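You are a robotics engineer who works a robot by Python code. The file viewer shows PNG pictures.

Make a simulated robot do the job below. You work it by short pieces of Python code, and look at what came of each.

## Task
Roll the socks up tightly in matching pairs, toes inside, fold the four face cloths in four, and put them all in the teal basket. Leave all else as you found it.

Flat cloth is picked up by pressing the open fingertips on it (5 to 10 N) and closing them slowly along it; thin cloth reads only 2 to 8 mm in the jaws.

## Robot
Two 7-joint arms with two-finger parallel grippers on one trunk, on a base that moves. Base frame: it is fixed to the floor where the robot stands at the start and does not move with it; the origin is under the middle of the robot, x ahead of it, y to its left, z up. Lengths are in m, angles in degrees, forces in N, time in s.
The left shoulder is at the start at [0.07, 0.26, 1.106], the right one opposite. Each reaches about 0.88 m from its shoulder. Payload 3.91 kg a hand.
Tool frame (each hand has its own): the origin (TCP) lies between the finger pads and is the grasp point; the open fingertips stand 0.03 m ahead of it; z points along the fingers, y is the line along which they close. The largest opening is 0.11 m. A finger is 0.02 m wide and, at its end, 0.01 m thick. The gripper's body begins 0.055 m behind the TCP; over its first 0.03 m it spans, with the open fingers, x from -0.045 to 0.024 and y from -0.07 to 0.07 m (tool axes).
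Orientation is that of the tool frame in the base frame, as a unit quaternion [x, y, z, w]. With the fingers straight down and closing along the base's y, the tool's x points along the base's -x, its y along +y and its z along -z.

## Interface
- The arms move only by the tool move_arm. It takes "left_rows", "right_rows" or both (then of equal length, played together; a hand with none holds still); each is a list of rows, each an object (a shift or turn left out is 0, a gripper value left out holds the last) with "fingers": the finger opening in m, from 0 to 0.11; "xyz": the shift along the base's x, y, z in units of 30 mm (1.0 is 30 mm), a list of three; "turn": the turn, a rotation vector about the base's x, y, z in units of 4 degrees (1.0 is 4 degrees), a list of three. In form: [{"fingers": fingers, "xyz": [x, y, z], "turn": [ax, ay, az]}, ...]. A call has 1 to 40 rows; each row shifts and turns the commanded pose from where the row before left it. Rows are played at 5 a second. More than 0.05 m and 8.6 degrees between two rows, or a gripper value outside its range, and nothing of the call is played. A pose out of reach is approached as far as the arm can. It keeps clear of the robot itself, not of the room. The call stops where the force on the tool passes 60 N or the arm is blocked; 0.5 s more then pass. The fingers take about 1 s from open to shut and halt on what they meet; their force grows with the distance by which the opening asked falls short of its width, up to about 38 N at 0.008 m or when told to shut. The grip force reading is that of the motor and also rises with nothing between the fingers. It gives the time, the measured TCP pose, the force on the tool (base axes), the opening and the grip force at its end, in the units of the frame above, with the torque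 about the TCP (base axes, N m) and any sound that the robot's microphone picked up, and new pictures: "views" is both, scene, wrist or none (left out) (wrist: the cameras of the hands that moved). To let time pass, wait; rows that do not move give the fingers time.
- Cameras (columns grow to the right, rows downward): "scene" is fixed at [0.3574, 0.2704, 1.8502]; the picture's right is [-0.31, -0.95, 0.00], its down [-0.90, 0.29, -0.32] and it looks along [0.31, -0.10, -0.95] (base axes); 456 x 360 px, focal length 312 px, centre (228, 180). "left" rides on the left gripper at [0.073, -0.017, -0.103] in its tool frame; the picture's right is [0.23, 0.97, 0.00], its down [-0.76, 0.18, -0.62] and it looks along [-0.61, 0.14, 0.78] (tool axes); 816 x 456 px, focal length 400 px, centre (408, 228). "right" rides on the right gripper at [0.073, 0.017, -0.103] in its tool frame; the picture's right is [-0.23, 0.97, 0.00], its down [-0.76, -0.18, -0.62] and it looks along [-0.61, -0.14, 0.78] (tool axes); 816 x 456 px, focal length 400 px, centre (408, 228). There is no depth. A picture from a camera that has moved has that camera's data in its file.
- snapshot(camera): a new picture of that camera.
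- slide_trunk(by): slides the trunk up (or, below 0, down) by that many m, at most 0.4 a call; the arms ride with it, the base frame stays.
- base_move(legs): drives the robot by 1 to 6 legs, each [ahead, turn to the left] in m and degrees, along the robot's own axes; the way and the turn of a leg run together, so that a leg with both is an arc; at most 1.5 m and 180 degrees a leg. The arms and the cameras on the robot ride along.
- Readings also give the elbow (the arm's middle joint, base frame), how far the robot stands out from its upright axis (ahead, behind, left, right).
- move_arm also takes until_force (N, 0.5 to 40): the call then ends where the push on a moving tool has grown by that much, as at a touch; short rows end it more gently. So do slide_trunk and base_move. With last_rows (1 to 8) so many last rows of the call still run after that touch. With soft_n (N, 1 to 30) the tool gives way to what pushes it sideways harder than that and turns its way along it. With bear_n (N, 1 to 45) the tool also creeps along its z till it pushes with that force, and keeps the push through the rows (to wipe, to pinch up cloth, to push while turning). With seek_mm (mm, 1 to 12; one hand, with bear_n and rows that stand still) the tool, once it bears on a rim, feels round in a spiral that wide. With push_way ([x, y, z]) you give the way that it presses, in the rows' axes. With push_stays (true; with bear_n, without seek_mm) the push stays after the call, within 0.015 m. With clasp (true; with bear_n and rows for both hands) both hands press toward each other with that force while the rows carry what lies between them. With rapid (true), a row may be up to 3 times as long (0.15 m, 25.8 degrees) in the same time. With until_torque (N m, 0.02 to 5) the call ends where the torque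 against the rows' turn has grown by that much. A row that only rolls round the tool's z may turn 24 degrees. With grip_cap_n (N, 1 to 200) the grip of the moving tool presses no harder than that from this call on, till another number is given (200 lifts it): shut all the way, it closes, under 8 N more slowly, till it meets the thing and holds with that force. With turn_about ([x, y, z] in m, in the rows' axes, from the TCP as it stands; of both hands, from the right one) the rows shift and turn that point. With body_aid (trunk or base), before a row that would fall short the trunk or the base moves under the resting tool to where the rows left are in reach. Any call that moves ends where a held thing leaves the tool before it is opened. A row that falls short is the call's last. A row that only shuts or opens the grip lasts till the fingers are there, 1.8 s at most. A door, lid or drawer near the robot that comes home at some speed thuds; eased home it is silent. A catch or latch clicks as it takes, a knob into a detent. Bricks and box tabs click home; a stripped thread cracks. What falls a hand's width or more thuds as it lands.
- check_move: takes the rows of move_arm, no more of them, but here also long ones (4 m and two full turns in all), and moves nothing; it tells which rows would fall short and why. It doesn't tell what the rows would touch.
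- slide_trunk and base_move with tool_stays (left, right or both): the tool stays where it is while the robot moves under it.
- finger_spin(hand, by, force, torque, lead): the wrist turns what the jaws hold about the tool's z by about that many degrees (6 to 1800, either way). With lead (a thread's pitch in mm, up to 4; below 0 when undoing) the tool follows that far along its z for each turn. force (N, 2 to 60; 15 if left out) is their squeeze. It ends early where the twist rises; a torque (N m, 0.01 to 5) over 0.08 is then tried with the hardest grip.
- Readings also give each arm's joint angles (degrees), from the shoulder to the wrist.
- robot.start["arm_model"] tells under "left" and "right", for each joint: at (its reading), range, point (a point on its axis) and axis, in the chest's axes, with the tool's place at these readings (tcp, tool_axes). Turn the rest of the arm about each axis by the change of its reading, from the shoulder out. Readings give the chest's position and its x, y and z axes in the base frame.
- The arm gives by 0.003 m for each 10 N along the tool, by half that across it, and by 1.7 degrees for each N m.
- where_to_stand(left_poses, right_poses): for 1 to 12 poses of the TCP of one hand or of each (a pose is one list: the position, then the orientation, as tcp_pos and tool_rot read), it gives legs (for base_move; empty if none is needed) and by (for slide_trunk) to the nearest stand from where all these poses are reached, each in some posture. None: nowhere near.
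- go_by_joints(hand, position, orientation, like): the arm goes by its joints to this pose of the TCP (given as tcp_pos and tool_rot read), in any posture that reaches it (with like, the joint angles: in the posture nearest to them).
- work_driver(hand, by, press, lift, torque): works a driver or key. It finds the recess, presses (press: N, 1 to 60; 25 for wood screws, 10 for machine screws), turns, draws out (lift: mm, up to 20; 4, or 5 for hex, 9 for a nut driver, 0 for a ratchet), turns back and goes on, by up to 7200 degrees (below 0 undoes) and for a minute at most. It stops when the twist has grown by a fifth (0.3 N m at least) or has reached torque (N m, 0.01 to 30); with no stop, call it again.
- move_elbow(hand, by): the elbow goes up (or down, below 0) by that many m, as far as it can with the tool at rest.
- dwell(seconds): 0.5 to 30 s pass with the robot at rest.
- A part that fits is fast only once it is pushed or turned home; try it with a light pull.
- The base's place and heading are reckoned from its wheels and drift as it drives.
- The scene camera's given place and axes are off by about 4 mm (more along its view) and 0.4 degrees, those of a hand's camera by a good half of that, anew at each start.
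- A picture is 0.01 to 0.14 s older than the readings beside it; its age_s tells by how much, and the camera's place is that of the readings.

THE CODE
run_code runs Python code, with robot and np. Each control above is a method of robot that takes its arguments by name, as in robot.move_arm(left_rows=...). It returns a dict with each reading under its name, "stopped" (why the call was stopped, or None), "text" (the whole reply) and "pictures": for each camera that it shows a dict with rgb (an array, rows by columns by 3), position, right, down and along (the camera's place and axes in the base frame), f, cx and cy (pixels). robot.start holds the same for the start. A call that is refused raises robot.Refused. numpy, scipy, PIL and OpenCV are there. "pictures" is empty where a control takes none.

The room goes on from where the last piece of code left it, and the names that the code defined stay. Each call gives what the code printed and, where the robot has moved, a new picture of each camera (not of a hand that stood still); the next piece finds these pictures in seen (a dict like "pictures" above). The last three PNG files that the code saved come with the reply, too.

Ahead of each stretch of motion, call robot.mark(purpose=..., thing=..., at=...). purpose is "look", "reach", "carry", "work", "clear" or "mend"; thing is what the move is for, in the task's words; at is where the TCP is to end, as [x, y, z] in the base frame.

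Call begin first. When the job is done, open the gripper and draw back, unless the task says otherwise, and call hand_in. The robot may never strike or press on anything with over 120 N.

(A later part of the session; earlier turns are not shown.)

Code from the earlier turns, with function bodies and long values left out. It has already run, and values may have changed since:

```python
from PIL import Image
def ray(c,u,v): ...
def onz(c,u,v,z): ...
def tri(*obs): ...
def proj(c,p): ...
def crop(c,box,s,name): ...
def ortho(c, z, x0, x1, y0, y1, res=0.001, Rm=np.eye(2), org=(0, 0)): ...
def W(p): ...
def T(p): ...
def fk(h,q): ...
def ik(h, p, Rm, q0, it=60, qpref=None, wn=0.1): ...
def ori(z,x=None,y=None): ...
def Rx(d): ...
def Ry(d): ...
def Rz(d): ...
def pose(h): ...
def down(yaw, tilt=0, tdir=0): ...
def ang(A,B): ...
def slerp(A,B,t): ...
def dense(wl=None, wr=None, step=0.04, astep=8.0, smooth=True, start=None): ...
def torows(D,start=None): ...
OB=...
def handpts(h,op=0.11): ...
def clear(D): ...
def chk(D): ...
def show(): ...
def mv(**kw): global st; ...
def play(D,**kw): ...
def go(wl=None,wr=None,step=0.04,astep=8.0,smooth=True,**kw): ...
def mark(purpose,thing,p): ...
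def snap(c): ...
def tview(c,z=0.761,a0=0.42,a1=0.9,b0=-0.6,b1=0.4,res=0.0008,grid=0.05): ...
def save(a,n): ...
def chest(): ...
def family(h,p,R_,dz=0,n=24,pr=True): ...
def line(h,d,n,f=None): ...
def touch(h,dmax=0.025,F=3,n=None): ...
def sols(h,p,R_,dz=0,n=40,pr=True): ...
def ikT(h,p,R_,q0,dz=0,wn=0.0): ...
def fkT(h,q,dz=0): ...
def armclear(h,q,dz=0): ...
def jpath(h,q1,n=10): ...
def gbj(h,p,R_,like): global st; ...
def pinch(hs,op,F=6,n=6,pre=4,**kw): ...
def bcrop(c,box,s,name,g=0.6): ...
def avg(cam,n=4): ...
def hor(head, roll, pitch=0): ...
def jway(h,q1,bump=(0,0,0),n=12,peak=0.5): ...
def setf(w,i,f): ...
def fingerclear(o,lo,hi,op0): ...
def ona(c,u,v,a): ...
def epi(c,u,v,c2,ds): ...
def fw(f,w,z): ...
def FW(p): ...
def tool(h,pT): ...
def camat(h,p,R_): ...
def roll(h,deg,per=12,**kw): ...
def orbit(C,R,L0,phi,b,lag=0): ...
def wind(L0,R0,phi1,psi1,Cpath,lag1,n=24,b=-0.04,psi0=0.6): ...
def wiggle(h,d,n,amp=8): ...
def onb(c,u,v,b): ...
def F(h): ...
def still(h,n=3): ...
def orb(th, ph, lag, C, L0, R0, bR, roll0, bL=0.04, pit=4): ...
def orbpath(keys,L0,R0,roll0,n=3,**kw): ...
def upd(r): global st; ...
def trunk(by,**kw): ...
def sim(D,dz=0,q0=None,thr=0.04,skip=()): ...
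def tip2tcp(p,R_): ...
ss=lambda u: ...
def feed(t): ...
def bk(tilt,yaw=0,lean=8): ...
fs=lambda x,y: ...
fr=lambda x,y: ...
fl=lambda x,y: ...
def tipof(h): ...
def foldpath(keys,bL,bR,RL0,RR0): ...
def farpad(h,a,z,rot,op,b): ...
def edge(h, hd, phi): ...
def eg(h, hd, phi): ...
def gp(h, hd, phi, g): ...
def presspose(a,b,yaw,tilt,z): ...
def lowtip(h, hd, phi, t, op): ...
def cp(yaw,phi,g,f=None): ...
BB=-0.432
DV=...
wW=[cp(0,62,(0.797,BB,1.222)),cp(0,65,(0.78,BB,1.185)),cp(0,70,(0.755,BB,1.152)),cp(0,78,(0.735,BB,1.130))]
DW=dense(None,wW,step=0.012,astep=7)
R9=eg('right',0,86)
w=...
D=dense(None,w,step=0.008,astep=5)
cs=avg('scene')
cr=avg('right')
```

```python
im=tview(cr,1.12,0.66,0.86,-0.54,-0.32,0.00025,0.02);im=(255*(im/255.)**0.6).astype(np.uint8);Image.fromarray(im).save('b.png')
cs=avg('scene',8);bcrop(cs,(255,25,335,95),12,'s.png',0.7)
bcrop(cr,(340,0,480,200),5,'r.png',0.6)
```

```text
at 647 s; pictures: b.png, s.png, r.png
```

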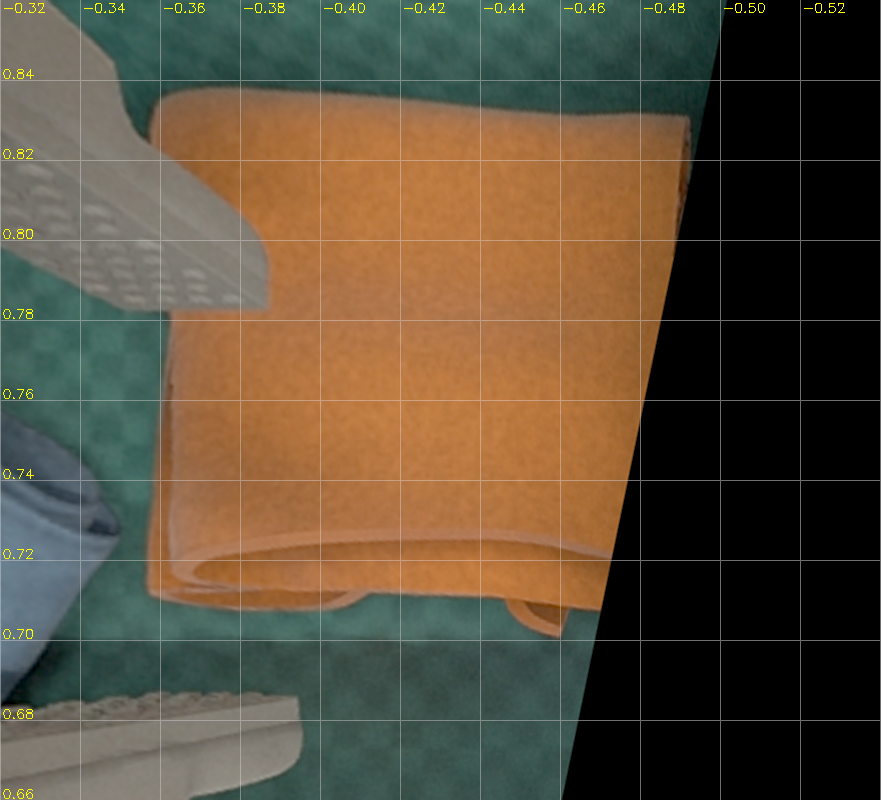

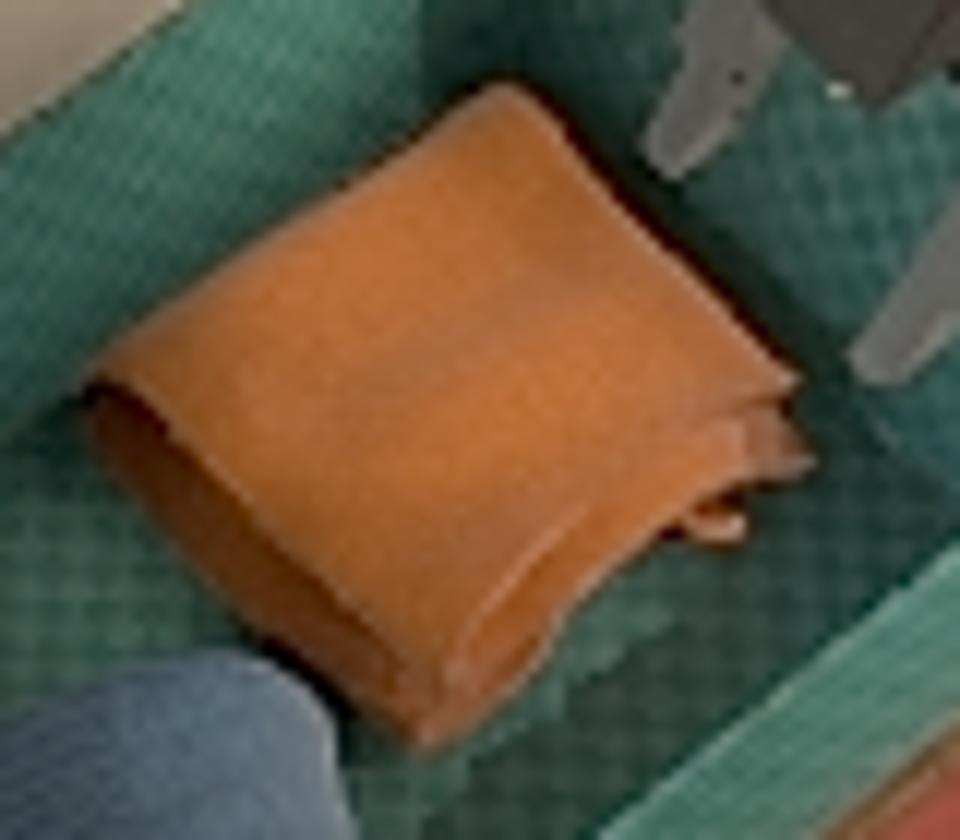

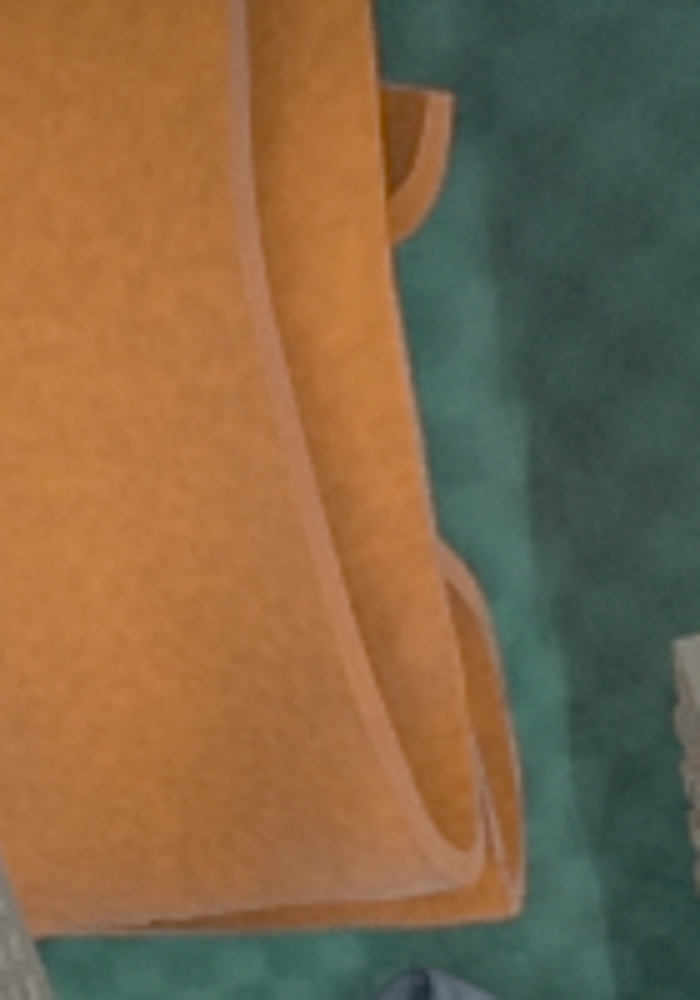

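```python
R9=eg('right',0,88)
mark('work','orange face cloth',(0.722,-0.428,1.15))
go(None,[((0.718,-0.428,1.21),R9,0.0),((0.722,-0.428,1.18),R9,0.0)],step=0.02)
r=mv(right_rows=line('right',(0,0,-0.036),9),until_force=3);show()
cr=avg('right');bcrop(cr,(200,0,616,330),2,'r.png',0.6)
```

```text
> ["right joints allow a turn about the tool's z of: [150.0, -200.0]"]
  > ["right joints allow a turn about the tool's z of: [150.0, -200.0]", "stopped in row 9 (right hand): the force on the tool changed by as much as was asked; the commanded pose now lies on the row's line, as far along as the tool got"]
left p [0.4705 0.1601 1.1686] z [ 0.   -0.81 -0.58] x [ 0.   -0.58  0.81] op 0.0595 gf 0.0 F [-0.1 -2.2  0.7] q [91.1, 62.8, -97.7, 129.3, -33.3, 16.7, -107.4] el [0.33 0.57 1.35]
right p [ 0.7222 -0.4289  1.1498] z [ 0.04  0.   -1.  ] x [-0.01 -1.   -0.  ] op 0.0 gf 28.7 F [-0.3 -1.   2.9] q [107.3, 27.4, -128.2, 50.1, -73.9, 30.0, 22.8] el [ 0.47 -0.42  1.44]
t 651.2 chest z 1.3524 stopped stopped in row 9 (right hand): the force on the tool changed by as much as was asked; the commanded pose now lies on the row's line, as far along as the tool got []
at 651 s; pictures: scene, right, r.png
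```

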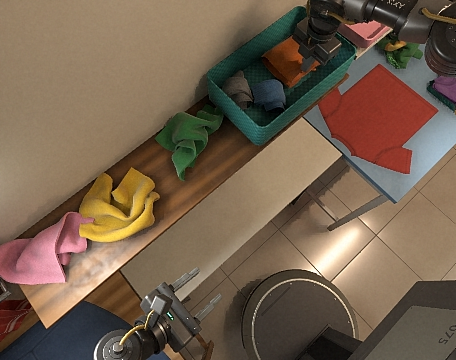

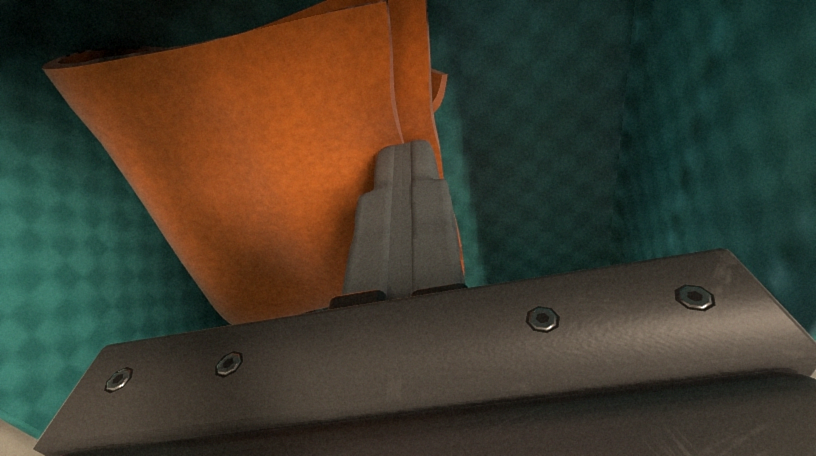

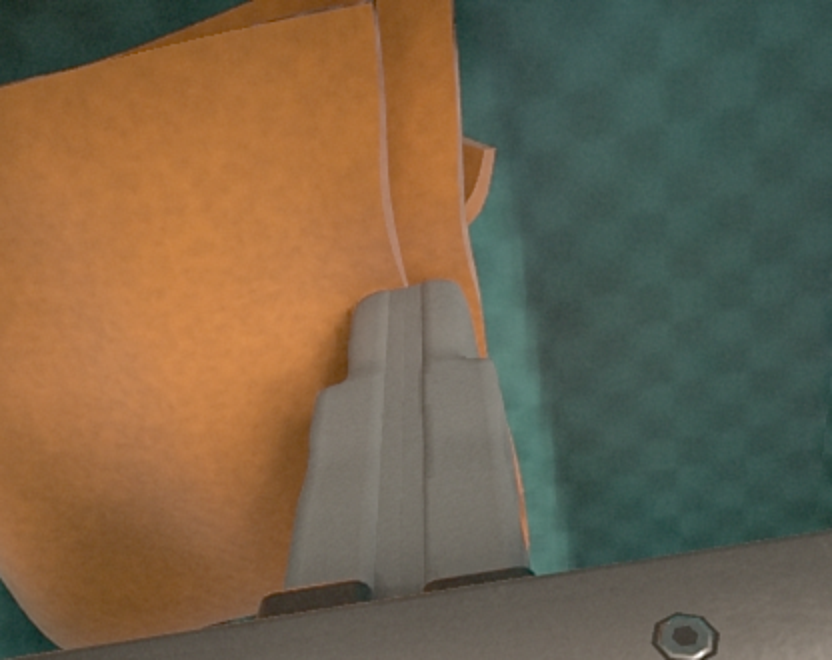

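```python
mark('clear','orange face cloth',(0.70,-0.44,1.27))
go(None,[((0.72,-0.43,1.19),R9,0.0),((0.70,-0.445,1.27),R9,0.06)],step=0.025);show()
cr=avg('right');im=tview(cr,1.118,0.66,0.86,-0.54,-0.32,0.00025,0.02);im=(255*(im/255.)**0.6).astype(np.uint8);Image.fromarray(im).save('b.png')
cs=avg('scene',8);bcrop(cs,(255,25,335,95),12,'s.png',0.7)
Image.fromarray(tview(cs,1.12,0.60,0.88,-0.2,0.52,0.0005,0.05)).save('a.png')
```

```text
> ["right joints allow a turn about the tool's z of: [150.0, -190.0]"]
left p [0.4704 0.1602 1.1686] z [ 0.   -0.81 -0.58] x [ 0.   -0.58  0.81] op 0.0595 gf 0.0 F [-0.9 -2.2  0.4] q [91.1, 62.8, -97.7, 129.3, -33.3, 16.7, -107.3] el [0.33 0.57 1.35]
right p [ 0.6996 -0.4447  1.2695] z [ 0.03  0.   -1.  ] x [ 0. -1. -0.] op 0.0598 gf 0.1 F [-0.2 -0.5 -0.1] q [121.9, 24.9, -141.4, 51.0, -78.7, 44.1, 17.9] el [ 0.44 -0.41  1.52]
t 652.7 chest z 1.3521 stopped None []
at 653 s; pictures: scene, right, b.png, s.png, a.png
```

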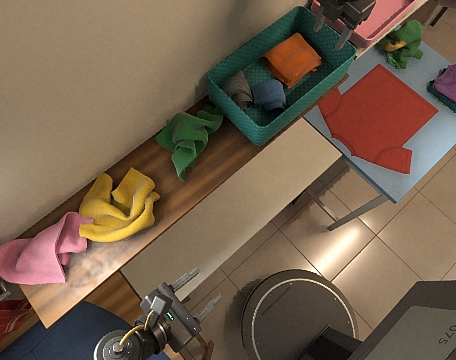

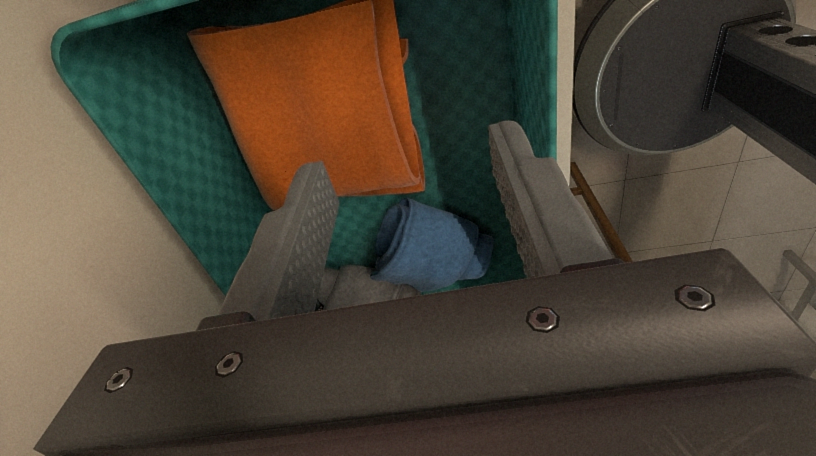

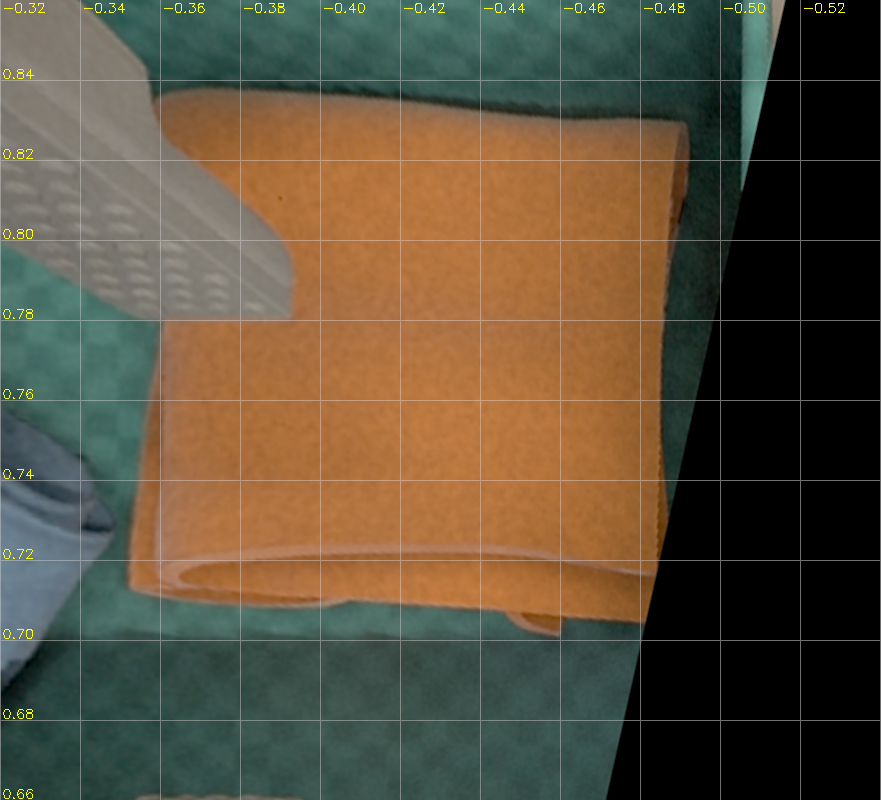

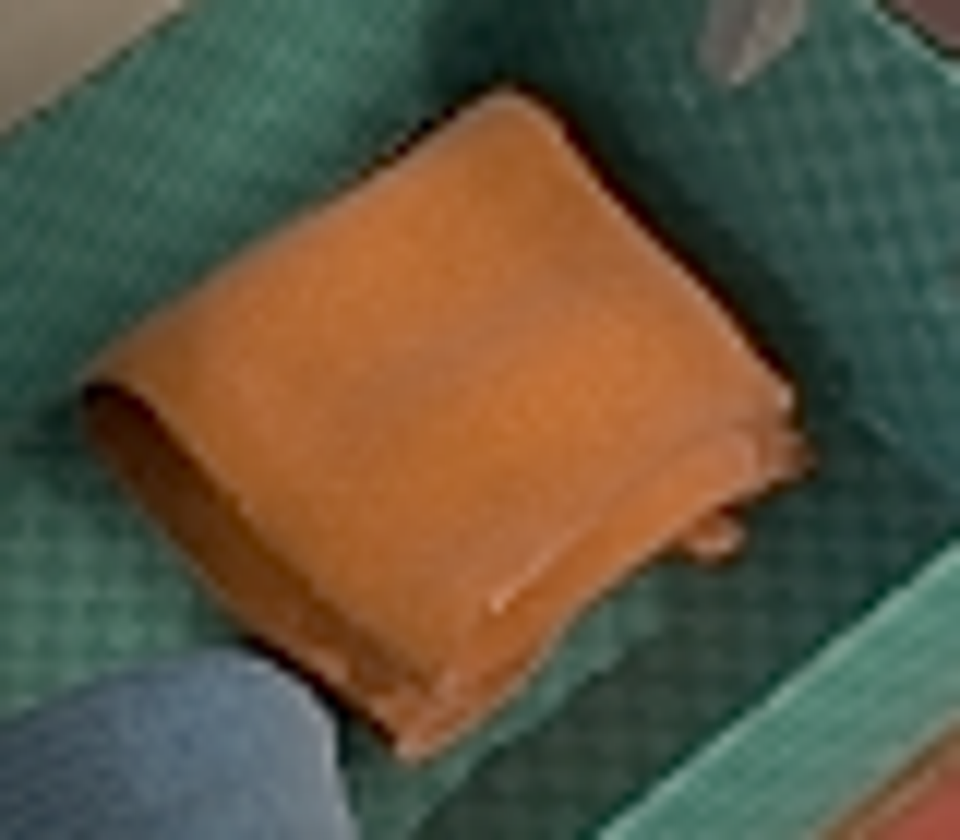

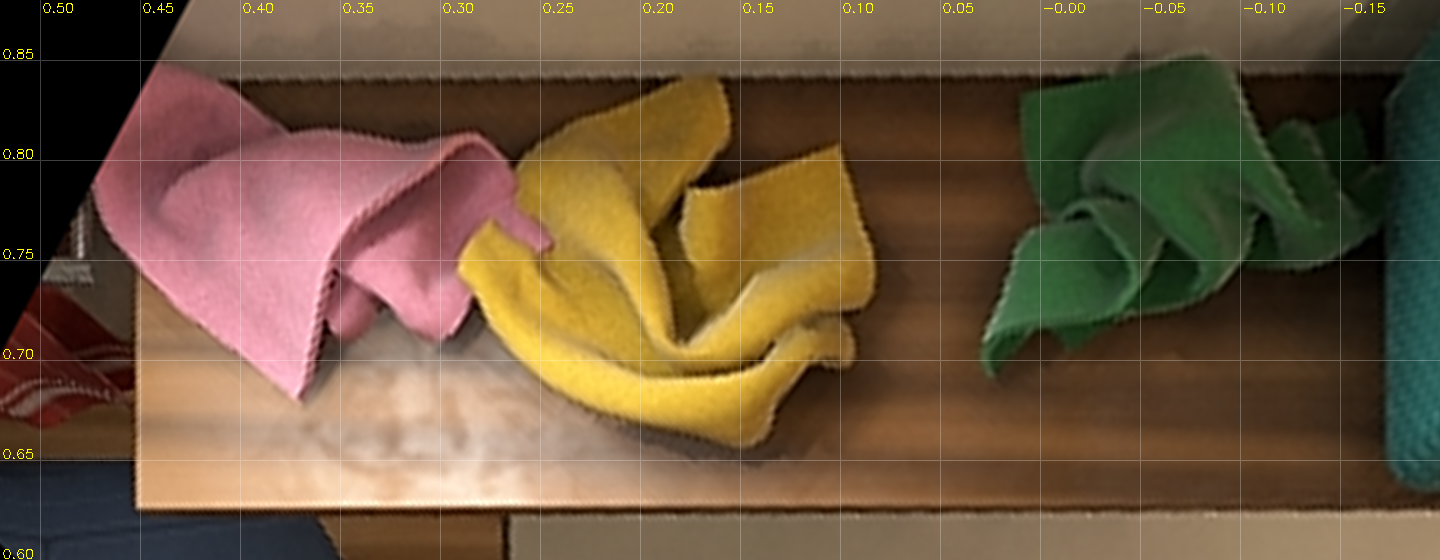

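```python
RLa=hor(-40,0,22)
wl=[((0.53,0.13,1.20),slerp(pose('left')[1],RLa,0.5),0.06),((0.61,0.085,1.215),RLa,0.06)]
Rra=Rx(8)@eg('right',0,85)
wr=[((0.71,-0.30,1.29),Rra,0.06),((0.73,-0.15,1.285),Rra,0.06)]
D=dense(wl,wr,step=0.035);chk(D);sim(D)
```

```text
rows 9 clear {} | every row is in reach
left q [ 87.  45. -94. 129. -22. -42. -77.] el [0.42 0.5  1.34] err 0.0 margin 11 {}
right q [ 118.    4. -121.   50.  -76.   42.   47.] el [ 0.47 -0.27  1.52] err 0.0 margin 5 {}
at 653 s; pictures: scene
```

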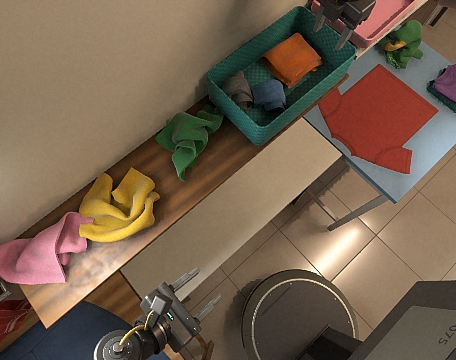

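```python
mark('reach','green face cloth',(0.67,0.04,1.14))
play(D);show()
cl=avg('left');cr=avg('right');cs=avg('scene')
bcrop(cl,(0,0,816,330),1.6,'l.png',0.6);bcrop(cr,(0,0,816,330),1.6,'r.png',0.6)
```

```text
> ["left joints allow a turn about the tool's z of: [90.0, -250.0]", "right joints allow a turn about the tool's z of: [130.0, -240.0]"]
left p [0.6101 0.0847 1.215 ] z [ 0.71 -0.6  -0.37] x [ 0.28 -0.24  0.93] op 0.0595 gf 0.1 F [ 0.3 -0.7  1.8] q [86.2, 45.3, -93.2, 129.3, -21.4, -42.7, -77.3] el [0.42 0.5  1.33]
right p [ 0.7306 -0.1501  1.2852] z [ 0.08  0.14 -0.99] x [ 0.   -0.99 -0.14] op 0.0598 gf 0.0 F [-0.  -0.5  0.4] q [118.4, 3.7, -122.6, 49.9, -75.0, 43.4, 47.2] el [ 0.47 -0.27  1.52]
t 655.8 chest z 1.3527 stopped None []
at 656 s; pictures: scene, right, left, l.png, r.png
```

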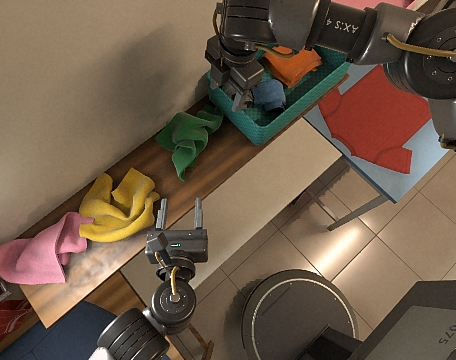

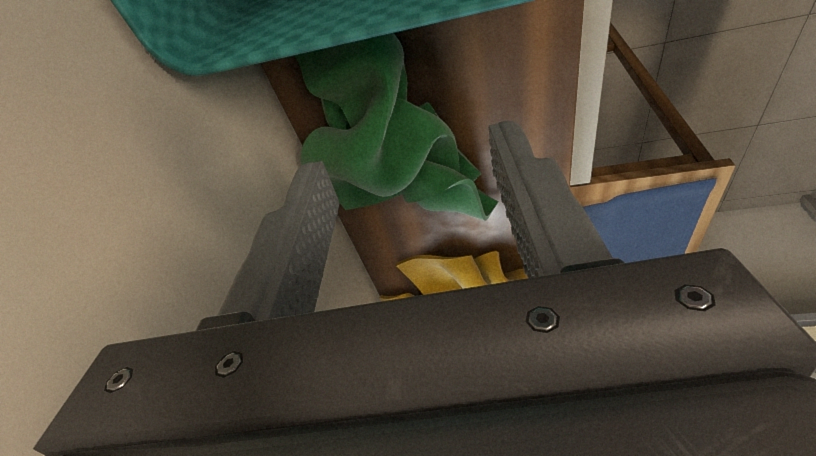

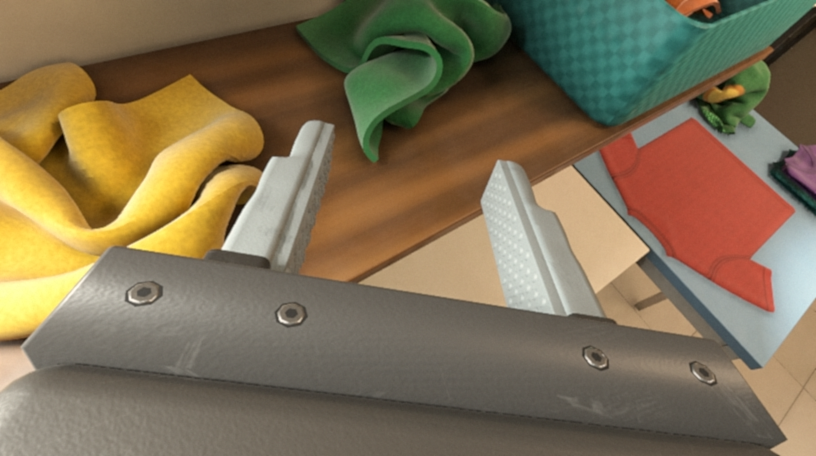

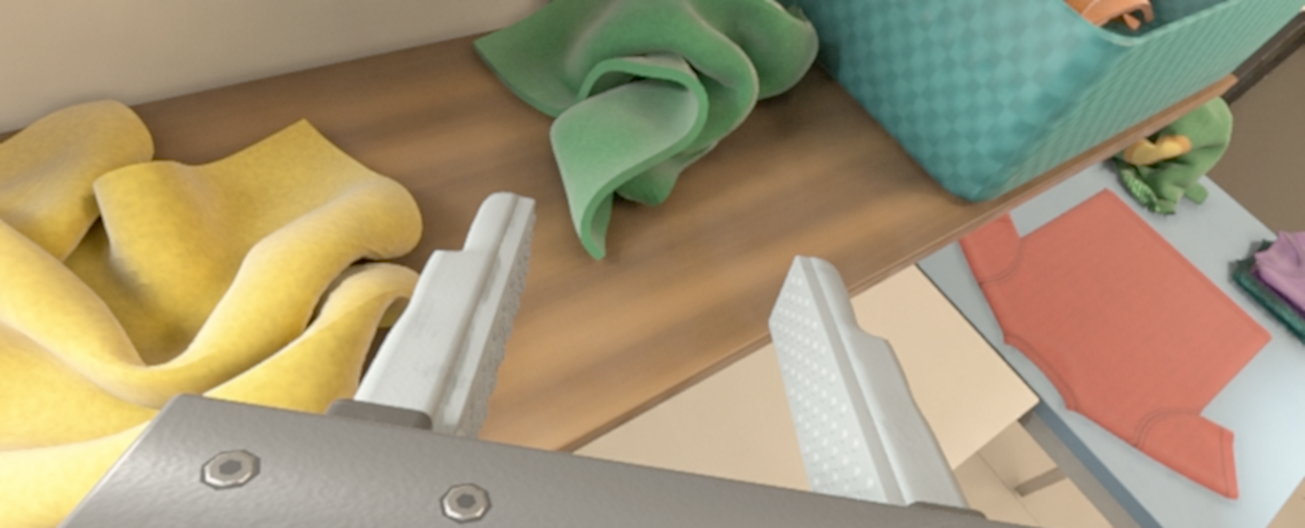

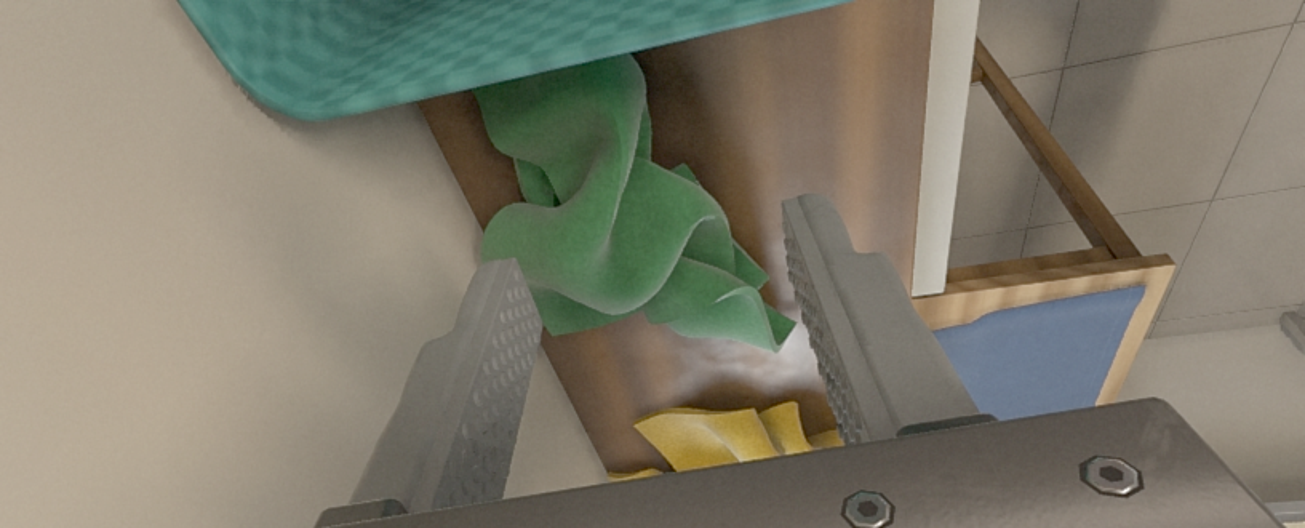

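```python
cl=avg('left',8);cr=avg('right',8)
bcrop(cl,(280,0,530,180),4.5,'l.png',0.7);bcrop(cr,(280,20,520,235),4.5,'r.png',0.5)
cs=avg('scene',8);bcrop(cs,(145,95,235,190),10,'s.png',0.6)
```

```text
at 656 s; pictures: l.png, r.png, s.png
```

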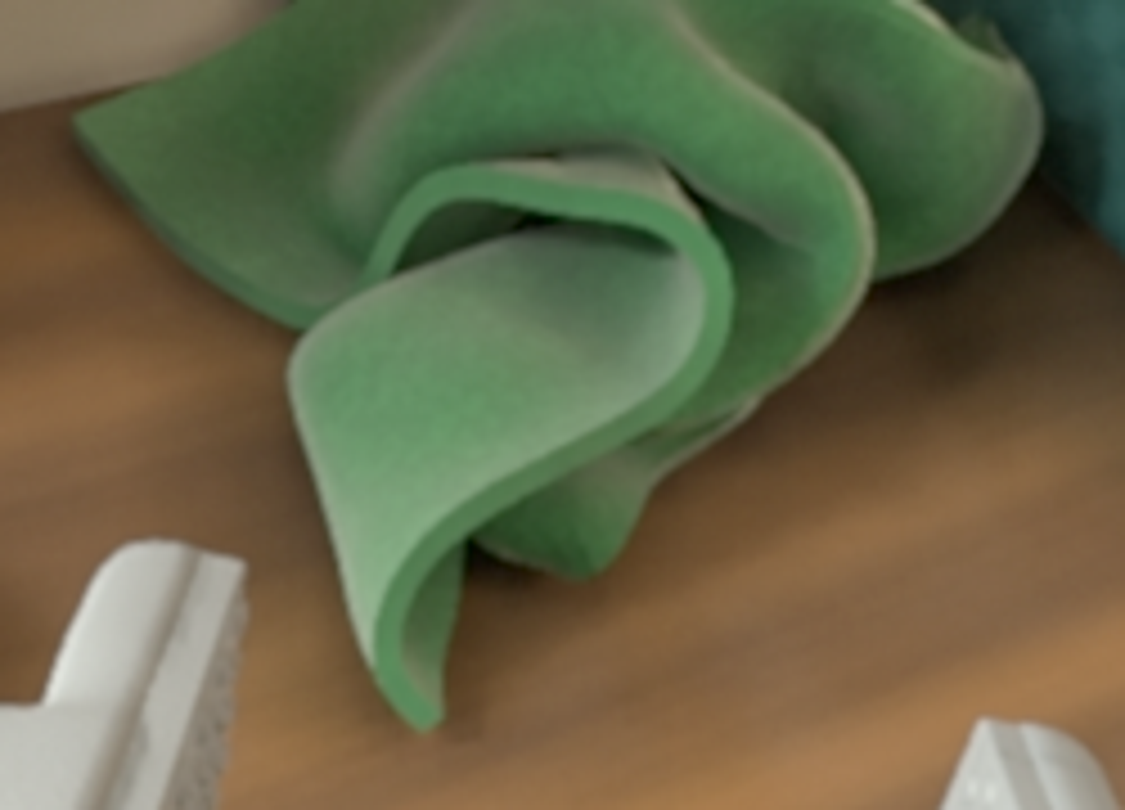

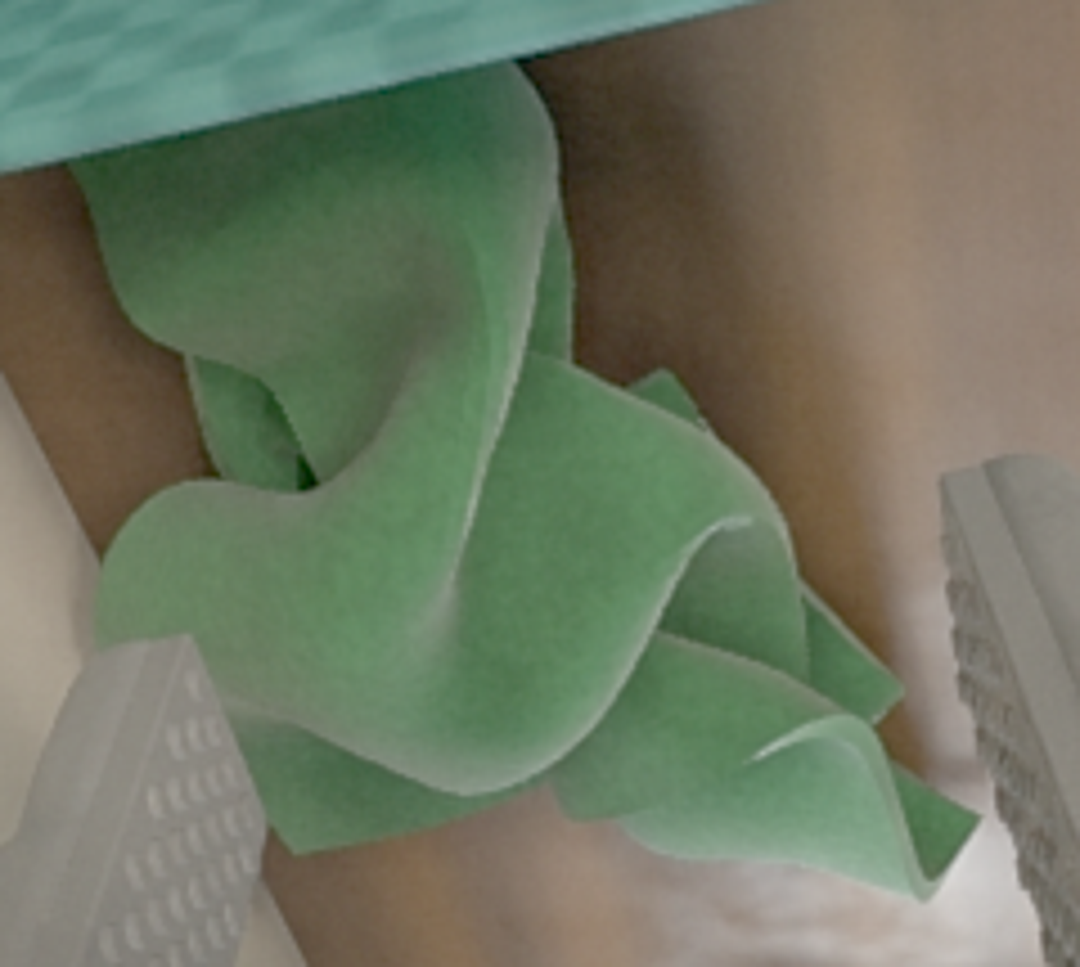

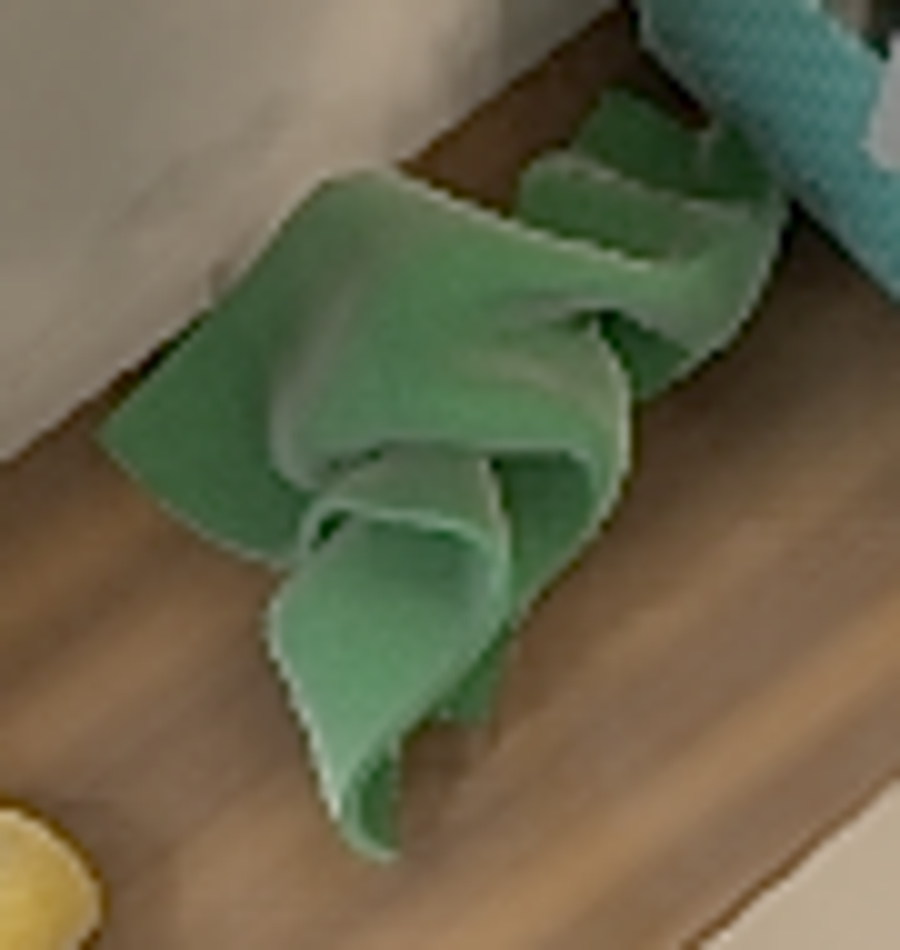

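```python
def tr(*obs):
    p,e=tri(*obs);return T(p).round(4),e
print('A',tr((cl,297.3,26.7),(cr,346,209.6),(cs,155,138.5)),tr((cl,297.3,26.7),(cr,346,209.6)))
print('B',tr((cl,280+440/4.5,722/4.5),(cr,280+978/4.5,20+817/4.5),(cs,145+39.6,95+85.6)))
for uv in [(297.3,26.7),(280+180/4.5,250/4.5),(280+300/4.5,325/4.5),(280+180/4.5,72/4.5)]:print(T(onz(cl,*uv,1.109)).round(4))
a=tview(cl,1.109,0.74,0.87,-0.08,0.06,0.0002,0.01);b=tview(cr,1.109,0.74,0.87,-0.08,0.06,0.0002,0.01)
Image.fromarray((255*(np.hstack([a,b])/255.)**0.7).astype(np.uint8)).save('a.png')
```

```text
A (array([0.8379, 0.0073, 1.1076]), [0.0016, 0.0009, 0.0009]) (array([0.8374, 0.0074, 1.1075]), [0.0012, 0.0012])
B (array([0.696 , 0.0223, 1.1088]), [0.0015, 0.0018, 0.0004])
[0.8338 0.0084 1.109 ]
[0.7984 0.008  1.109 ]
[ 0.7753 -0.0018  1.109 ]
[ 0.8403 -0.0153  1.109 ]
at 656 s; pictures: a.png
```

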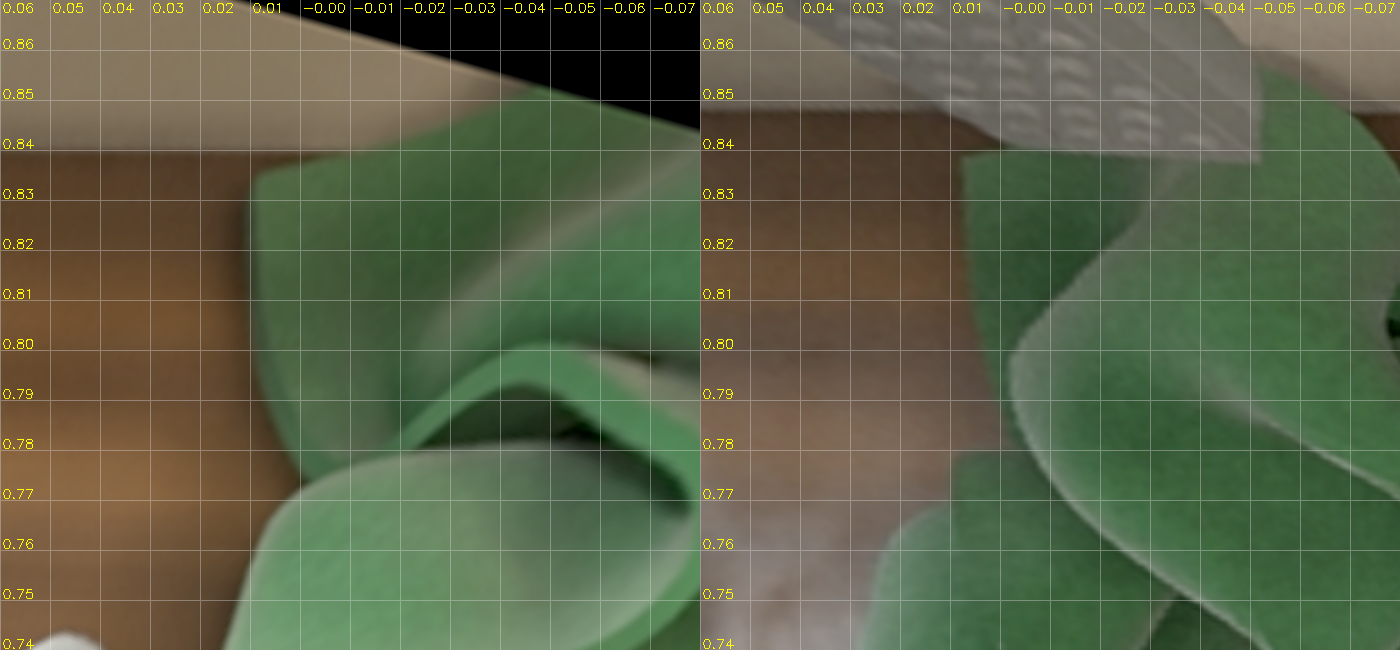

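```python
OB['wall']=([0.846,-2,0],[1.2,2,2.5])
RA=down(-45,38,-45);cA=np.array([0.8163,-0.0067,1.1085]);pA=tip2tcp(cA,RA)
wl=[((0.70,0.05,1.225),slerp(pose('left')[1],RA,0.6),0.026),(pA+[-0.015,0.012,0.05],RA,0.026),(pA+[0,0,0.016],RA,0.026)]
Rw=eg('right',75,60)
wr=[((0.64,-0.20,1.29),slerp(pose('right')[1],Rw,0.35),0.06),((0.55,-0.22,1.25),slerp(pose('right')[1],Rw,0.7),0.06),((0.50,-0.22,1.2),Rw,0.06)]
D=dense(wl,wr,step=0.03);chk(D);sim(D)
```

```text
rows 10 clear {('left', 'wall'): (0.0, 9)} | every row is in reach
left q [  96.    7. -103.   56.  -45.    7.  -79.] el [0.51 0.26 1.39] err 0.0 margin 21 {'wall': (0.0, 9), 'shelf': (0.016, 9)}
right q [ 76.  72. -92. 123. -11.  28.  38.] el [ 0.27 -0.62  1.32] err 0.0 margin 11 {}
at 656 s; pictures: scene
```

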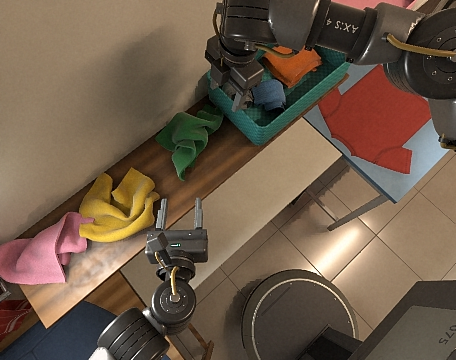

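```python
RA=down(-42,42,-42);cA=np.array([0.8160,-0.0067,1.1085]);pA=tip2tcp(cA,RA)
wl=[((0.70,0.05,1.225),slerp(pose('left')[1],RA,0.6),0.026),(pA+[-0.015,0.012,0.05],RA,0.026),(pA+[0,0,0.016],RA,0.026)]
D=dense(wl,wr,step=0.028);print(clear(D))
mark('reach','green face cloth',pA)
play(D);show()
cl=avg('left');bcrop(cl,(200,0,616,330),2.2,'l.png',0.6)
Image.fromarray((255*(tview(cl,1.1085,0.76,0.87,-0.07,0.05,0.0002,0.01)/255.)**0.7).astype(np.uint8)).save('a.png')
```

```text
{('left', 'wall'): (0.007, 10)}
  > ["left joints allow a turn about the tool's z of: [130.0, -350.0]", "right joints allow a turn about the tool's z of: [130.0, -210.0]"]
left p [0.8066 0.002  1.1535] z [ 0.49 -0.45 -0.75] x [ 0.56 -0.5   0.66] op 0.0255 gf 0.1 F [ 0.2 -0.4  1.1] q [94.4, 9.7, -100.6, 61.8, -42.4, -0.1, -76.8] el [0.51 0.28 1.38]
right p [ 0.4992 -0.2199  1.1995] z [ 0.13  0.97 -0.22] x [ 0.48 -0.26 -0.84] op 0.0598 gf 0.0 F [ 1.3 -0.5 -1. ] q [80.9, 72.4, -98.2, 123.6, -8.6, 27.4, 38.8] el [ 0.27 -0.62  1.33]
t 658.6 chest z 1.3526 stopped None []
at 659 s; pictures: scene, right, left, l.png, a.png
```

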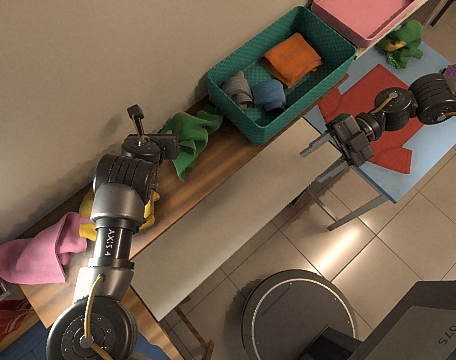

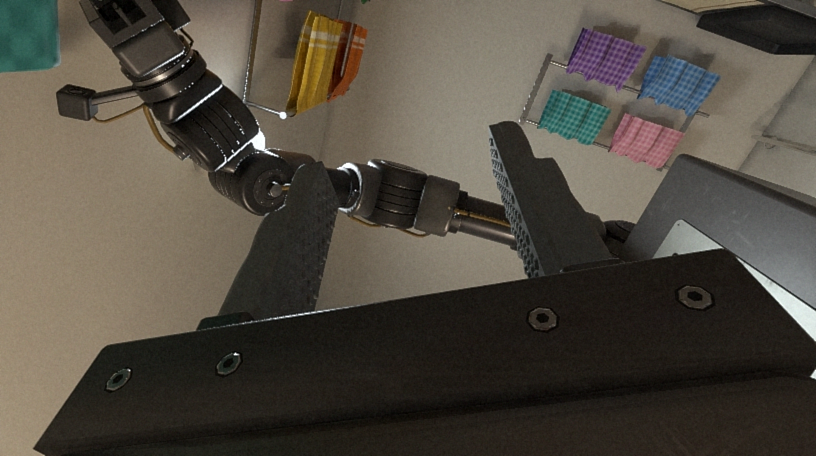

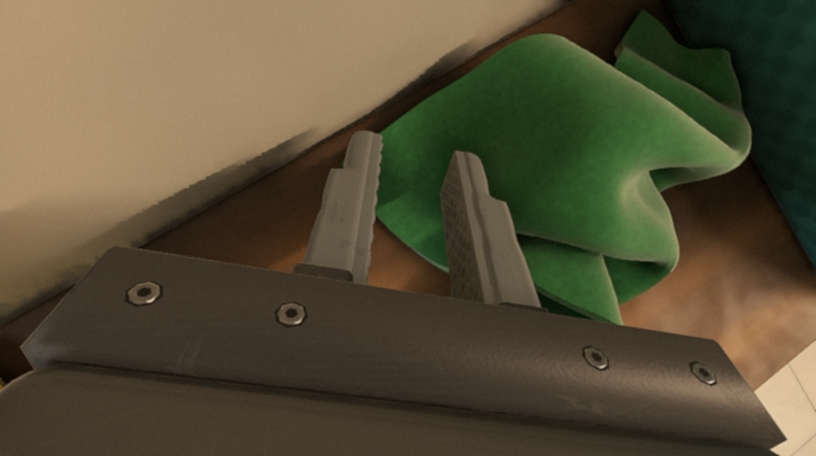

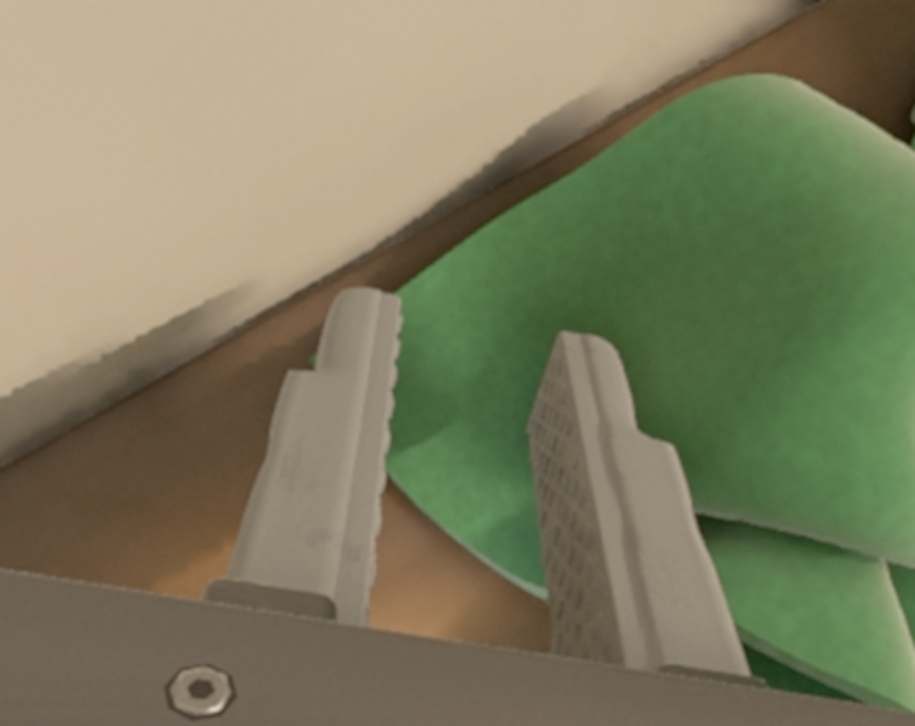

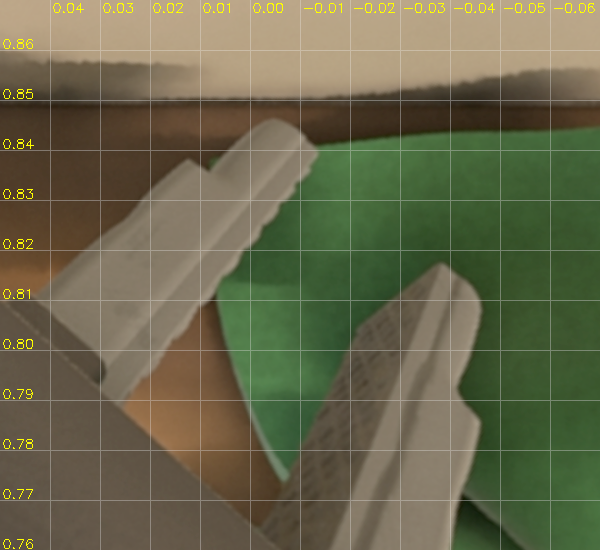

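```python
cA=np.array([0.8178,-0.0092,1.1085]);pA=tip2tcp(cA,RA)
go([(pA+[0,0,0.004],RA,0.026)],None,step=0.005)
mark('work','green face cloth',pA)
pinch(('left',),0.026,F=6,n=5,pre=3);show();print(tipof('left'))
```

```text
> ["left joints allow a turn about the tool's z of: [130.0, -360.0]"]
  > ["left joints allow a turn about the tool's z of: [130.0, -360.0]"]
left p [ 0.8087 -0.0014  1.1328] z [ 0.5  -0.45 -0.74] x [ 0.55 -0.5   0.67] op 0.0 gf 29.9 F [-0.4 -0.7  5.5] q [92.3, 9.1, -101.4, 60.7, -40.2, -1.3, -78.1] el [0.51 0.28 1.36]
right p [ 0.499  -0.2203  1.1997] z [ 0.13  0.97 -0.22] x [ 0.48 -0.26 -0.84] op 0.0598 gf 0.0 F [ 0.8 -0.7 -0.7] q [81.0, 72.4, -98.1, 123.6, -8.7, 27.3, 38.9] el [ 0.27 -0.62  1.33]
t 663.2 chest z 1.3526 stopped None []
[ 0.8182 -0.0098  1.1038]
at 663 s; pictures: scene, left
```

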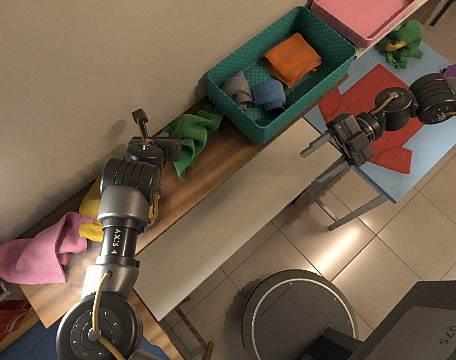

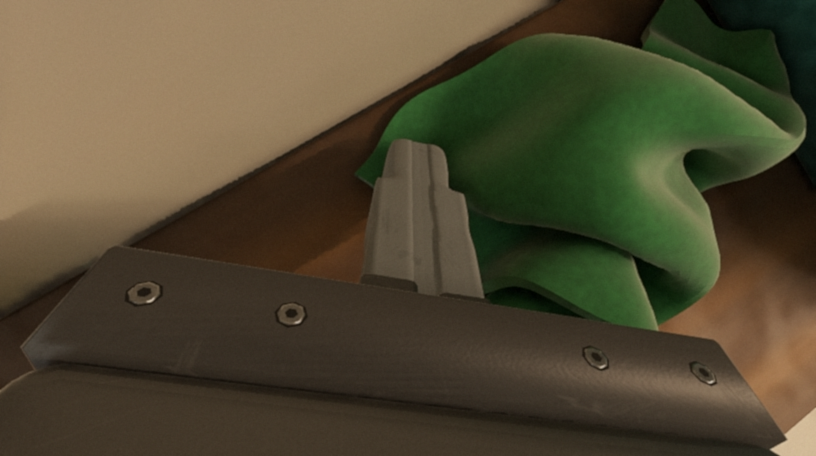

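```python
cl=avg('left');bcrop(cl,(280,60,560,290),3,'l.png',0.6)
Image.fromarray((255*(tview(cl,1.1045,0.76,0.87,-0.07,0.05,0.0002,0.01)/255.)**0.7).astype(np.uint8)).save('a.png')
```

```text
at 663 s; pictures: l.png, a.png
```

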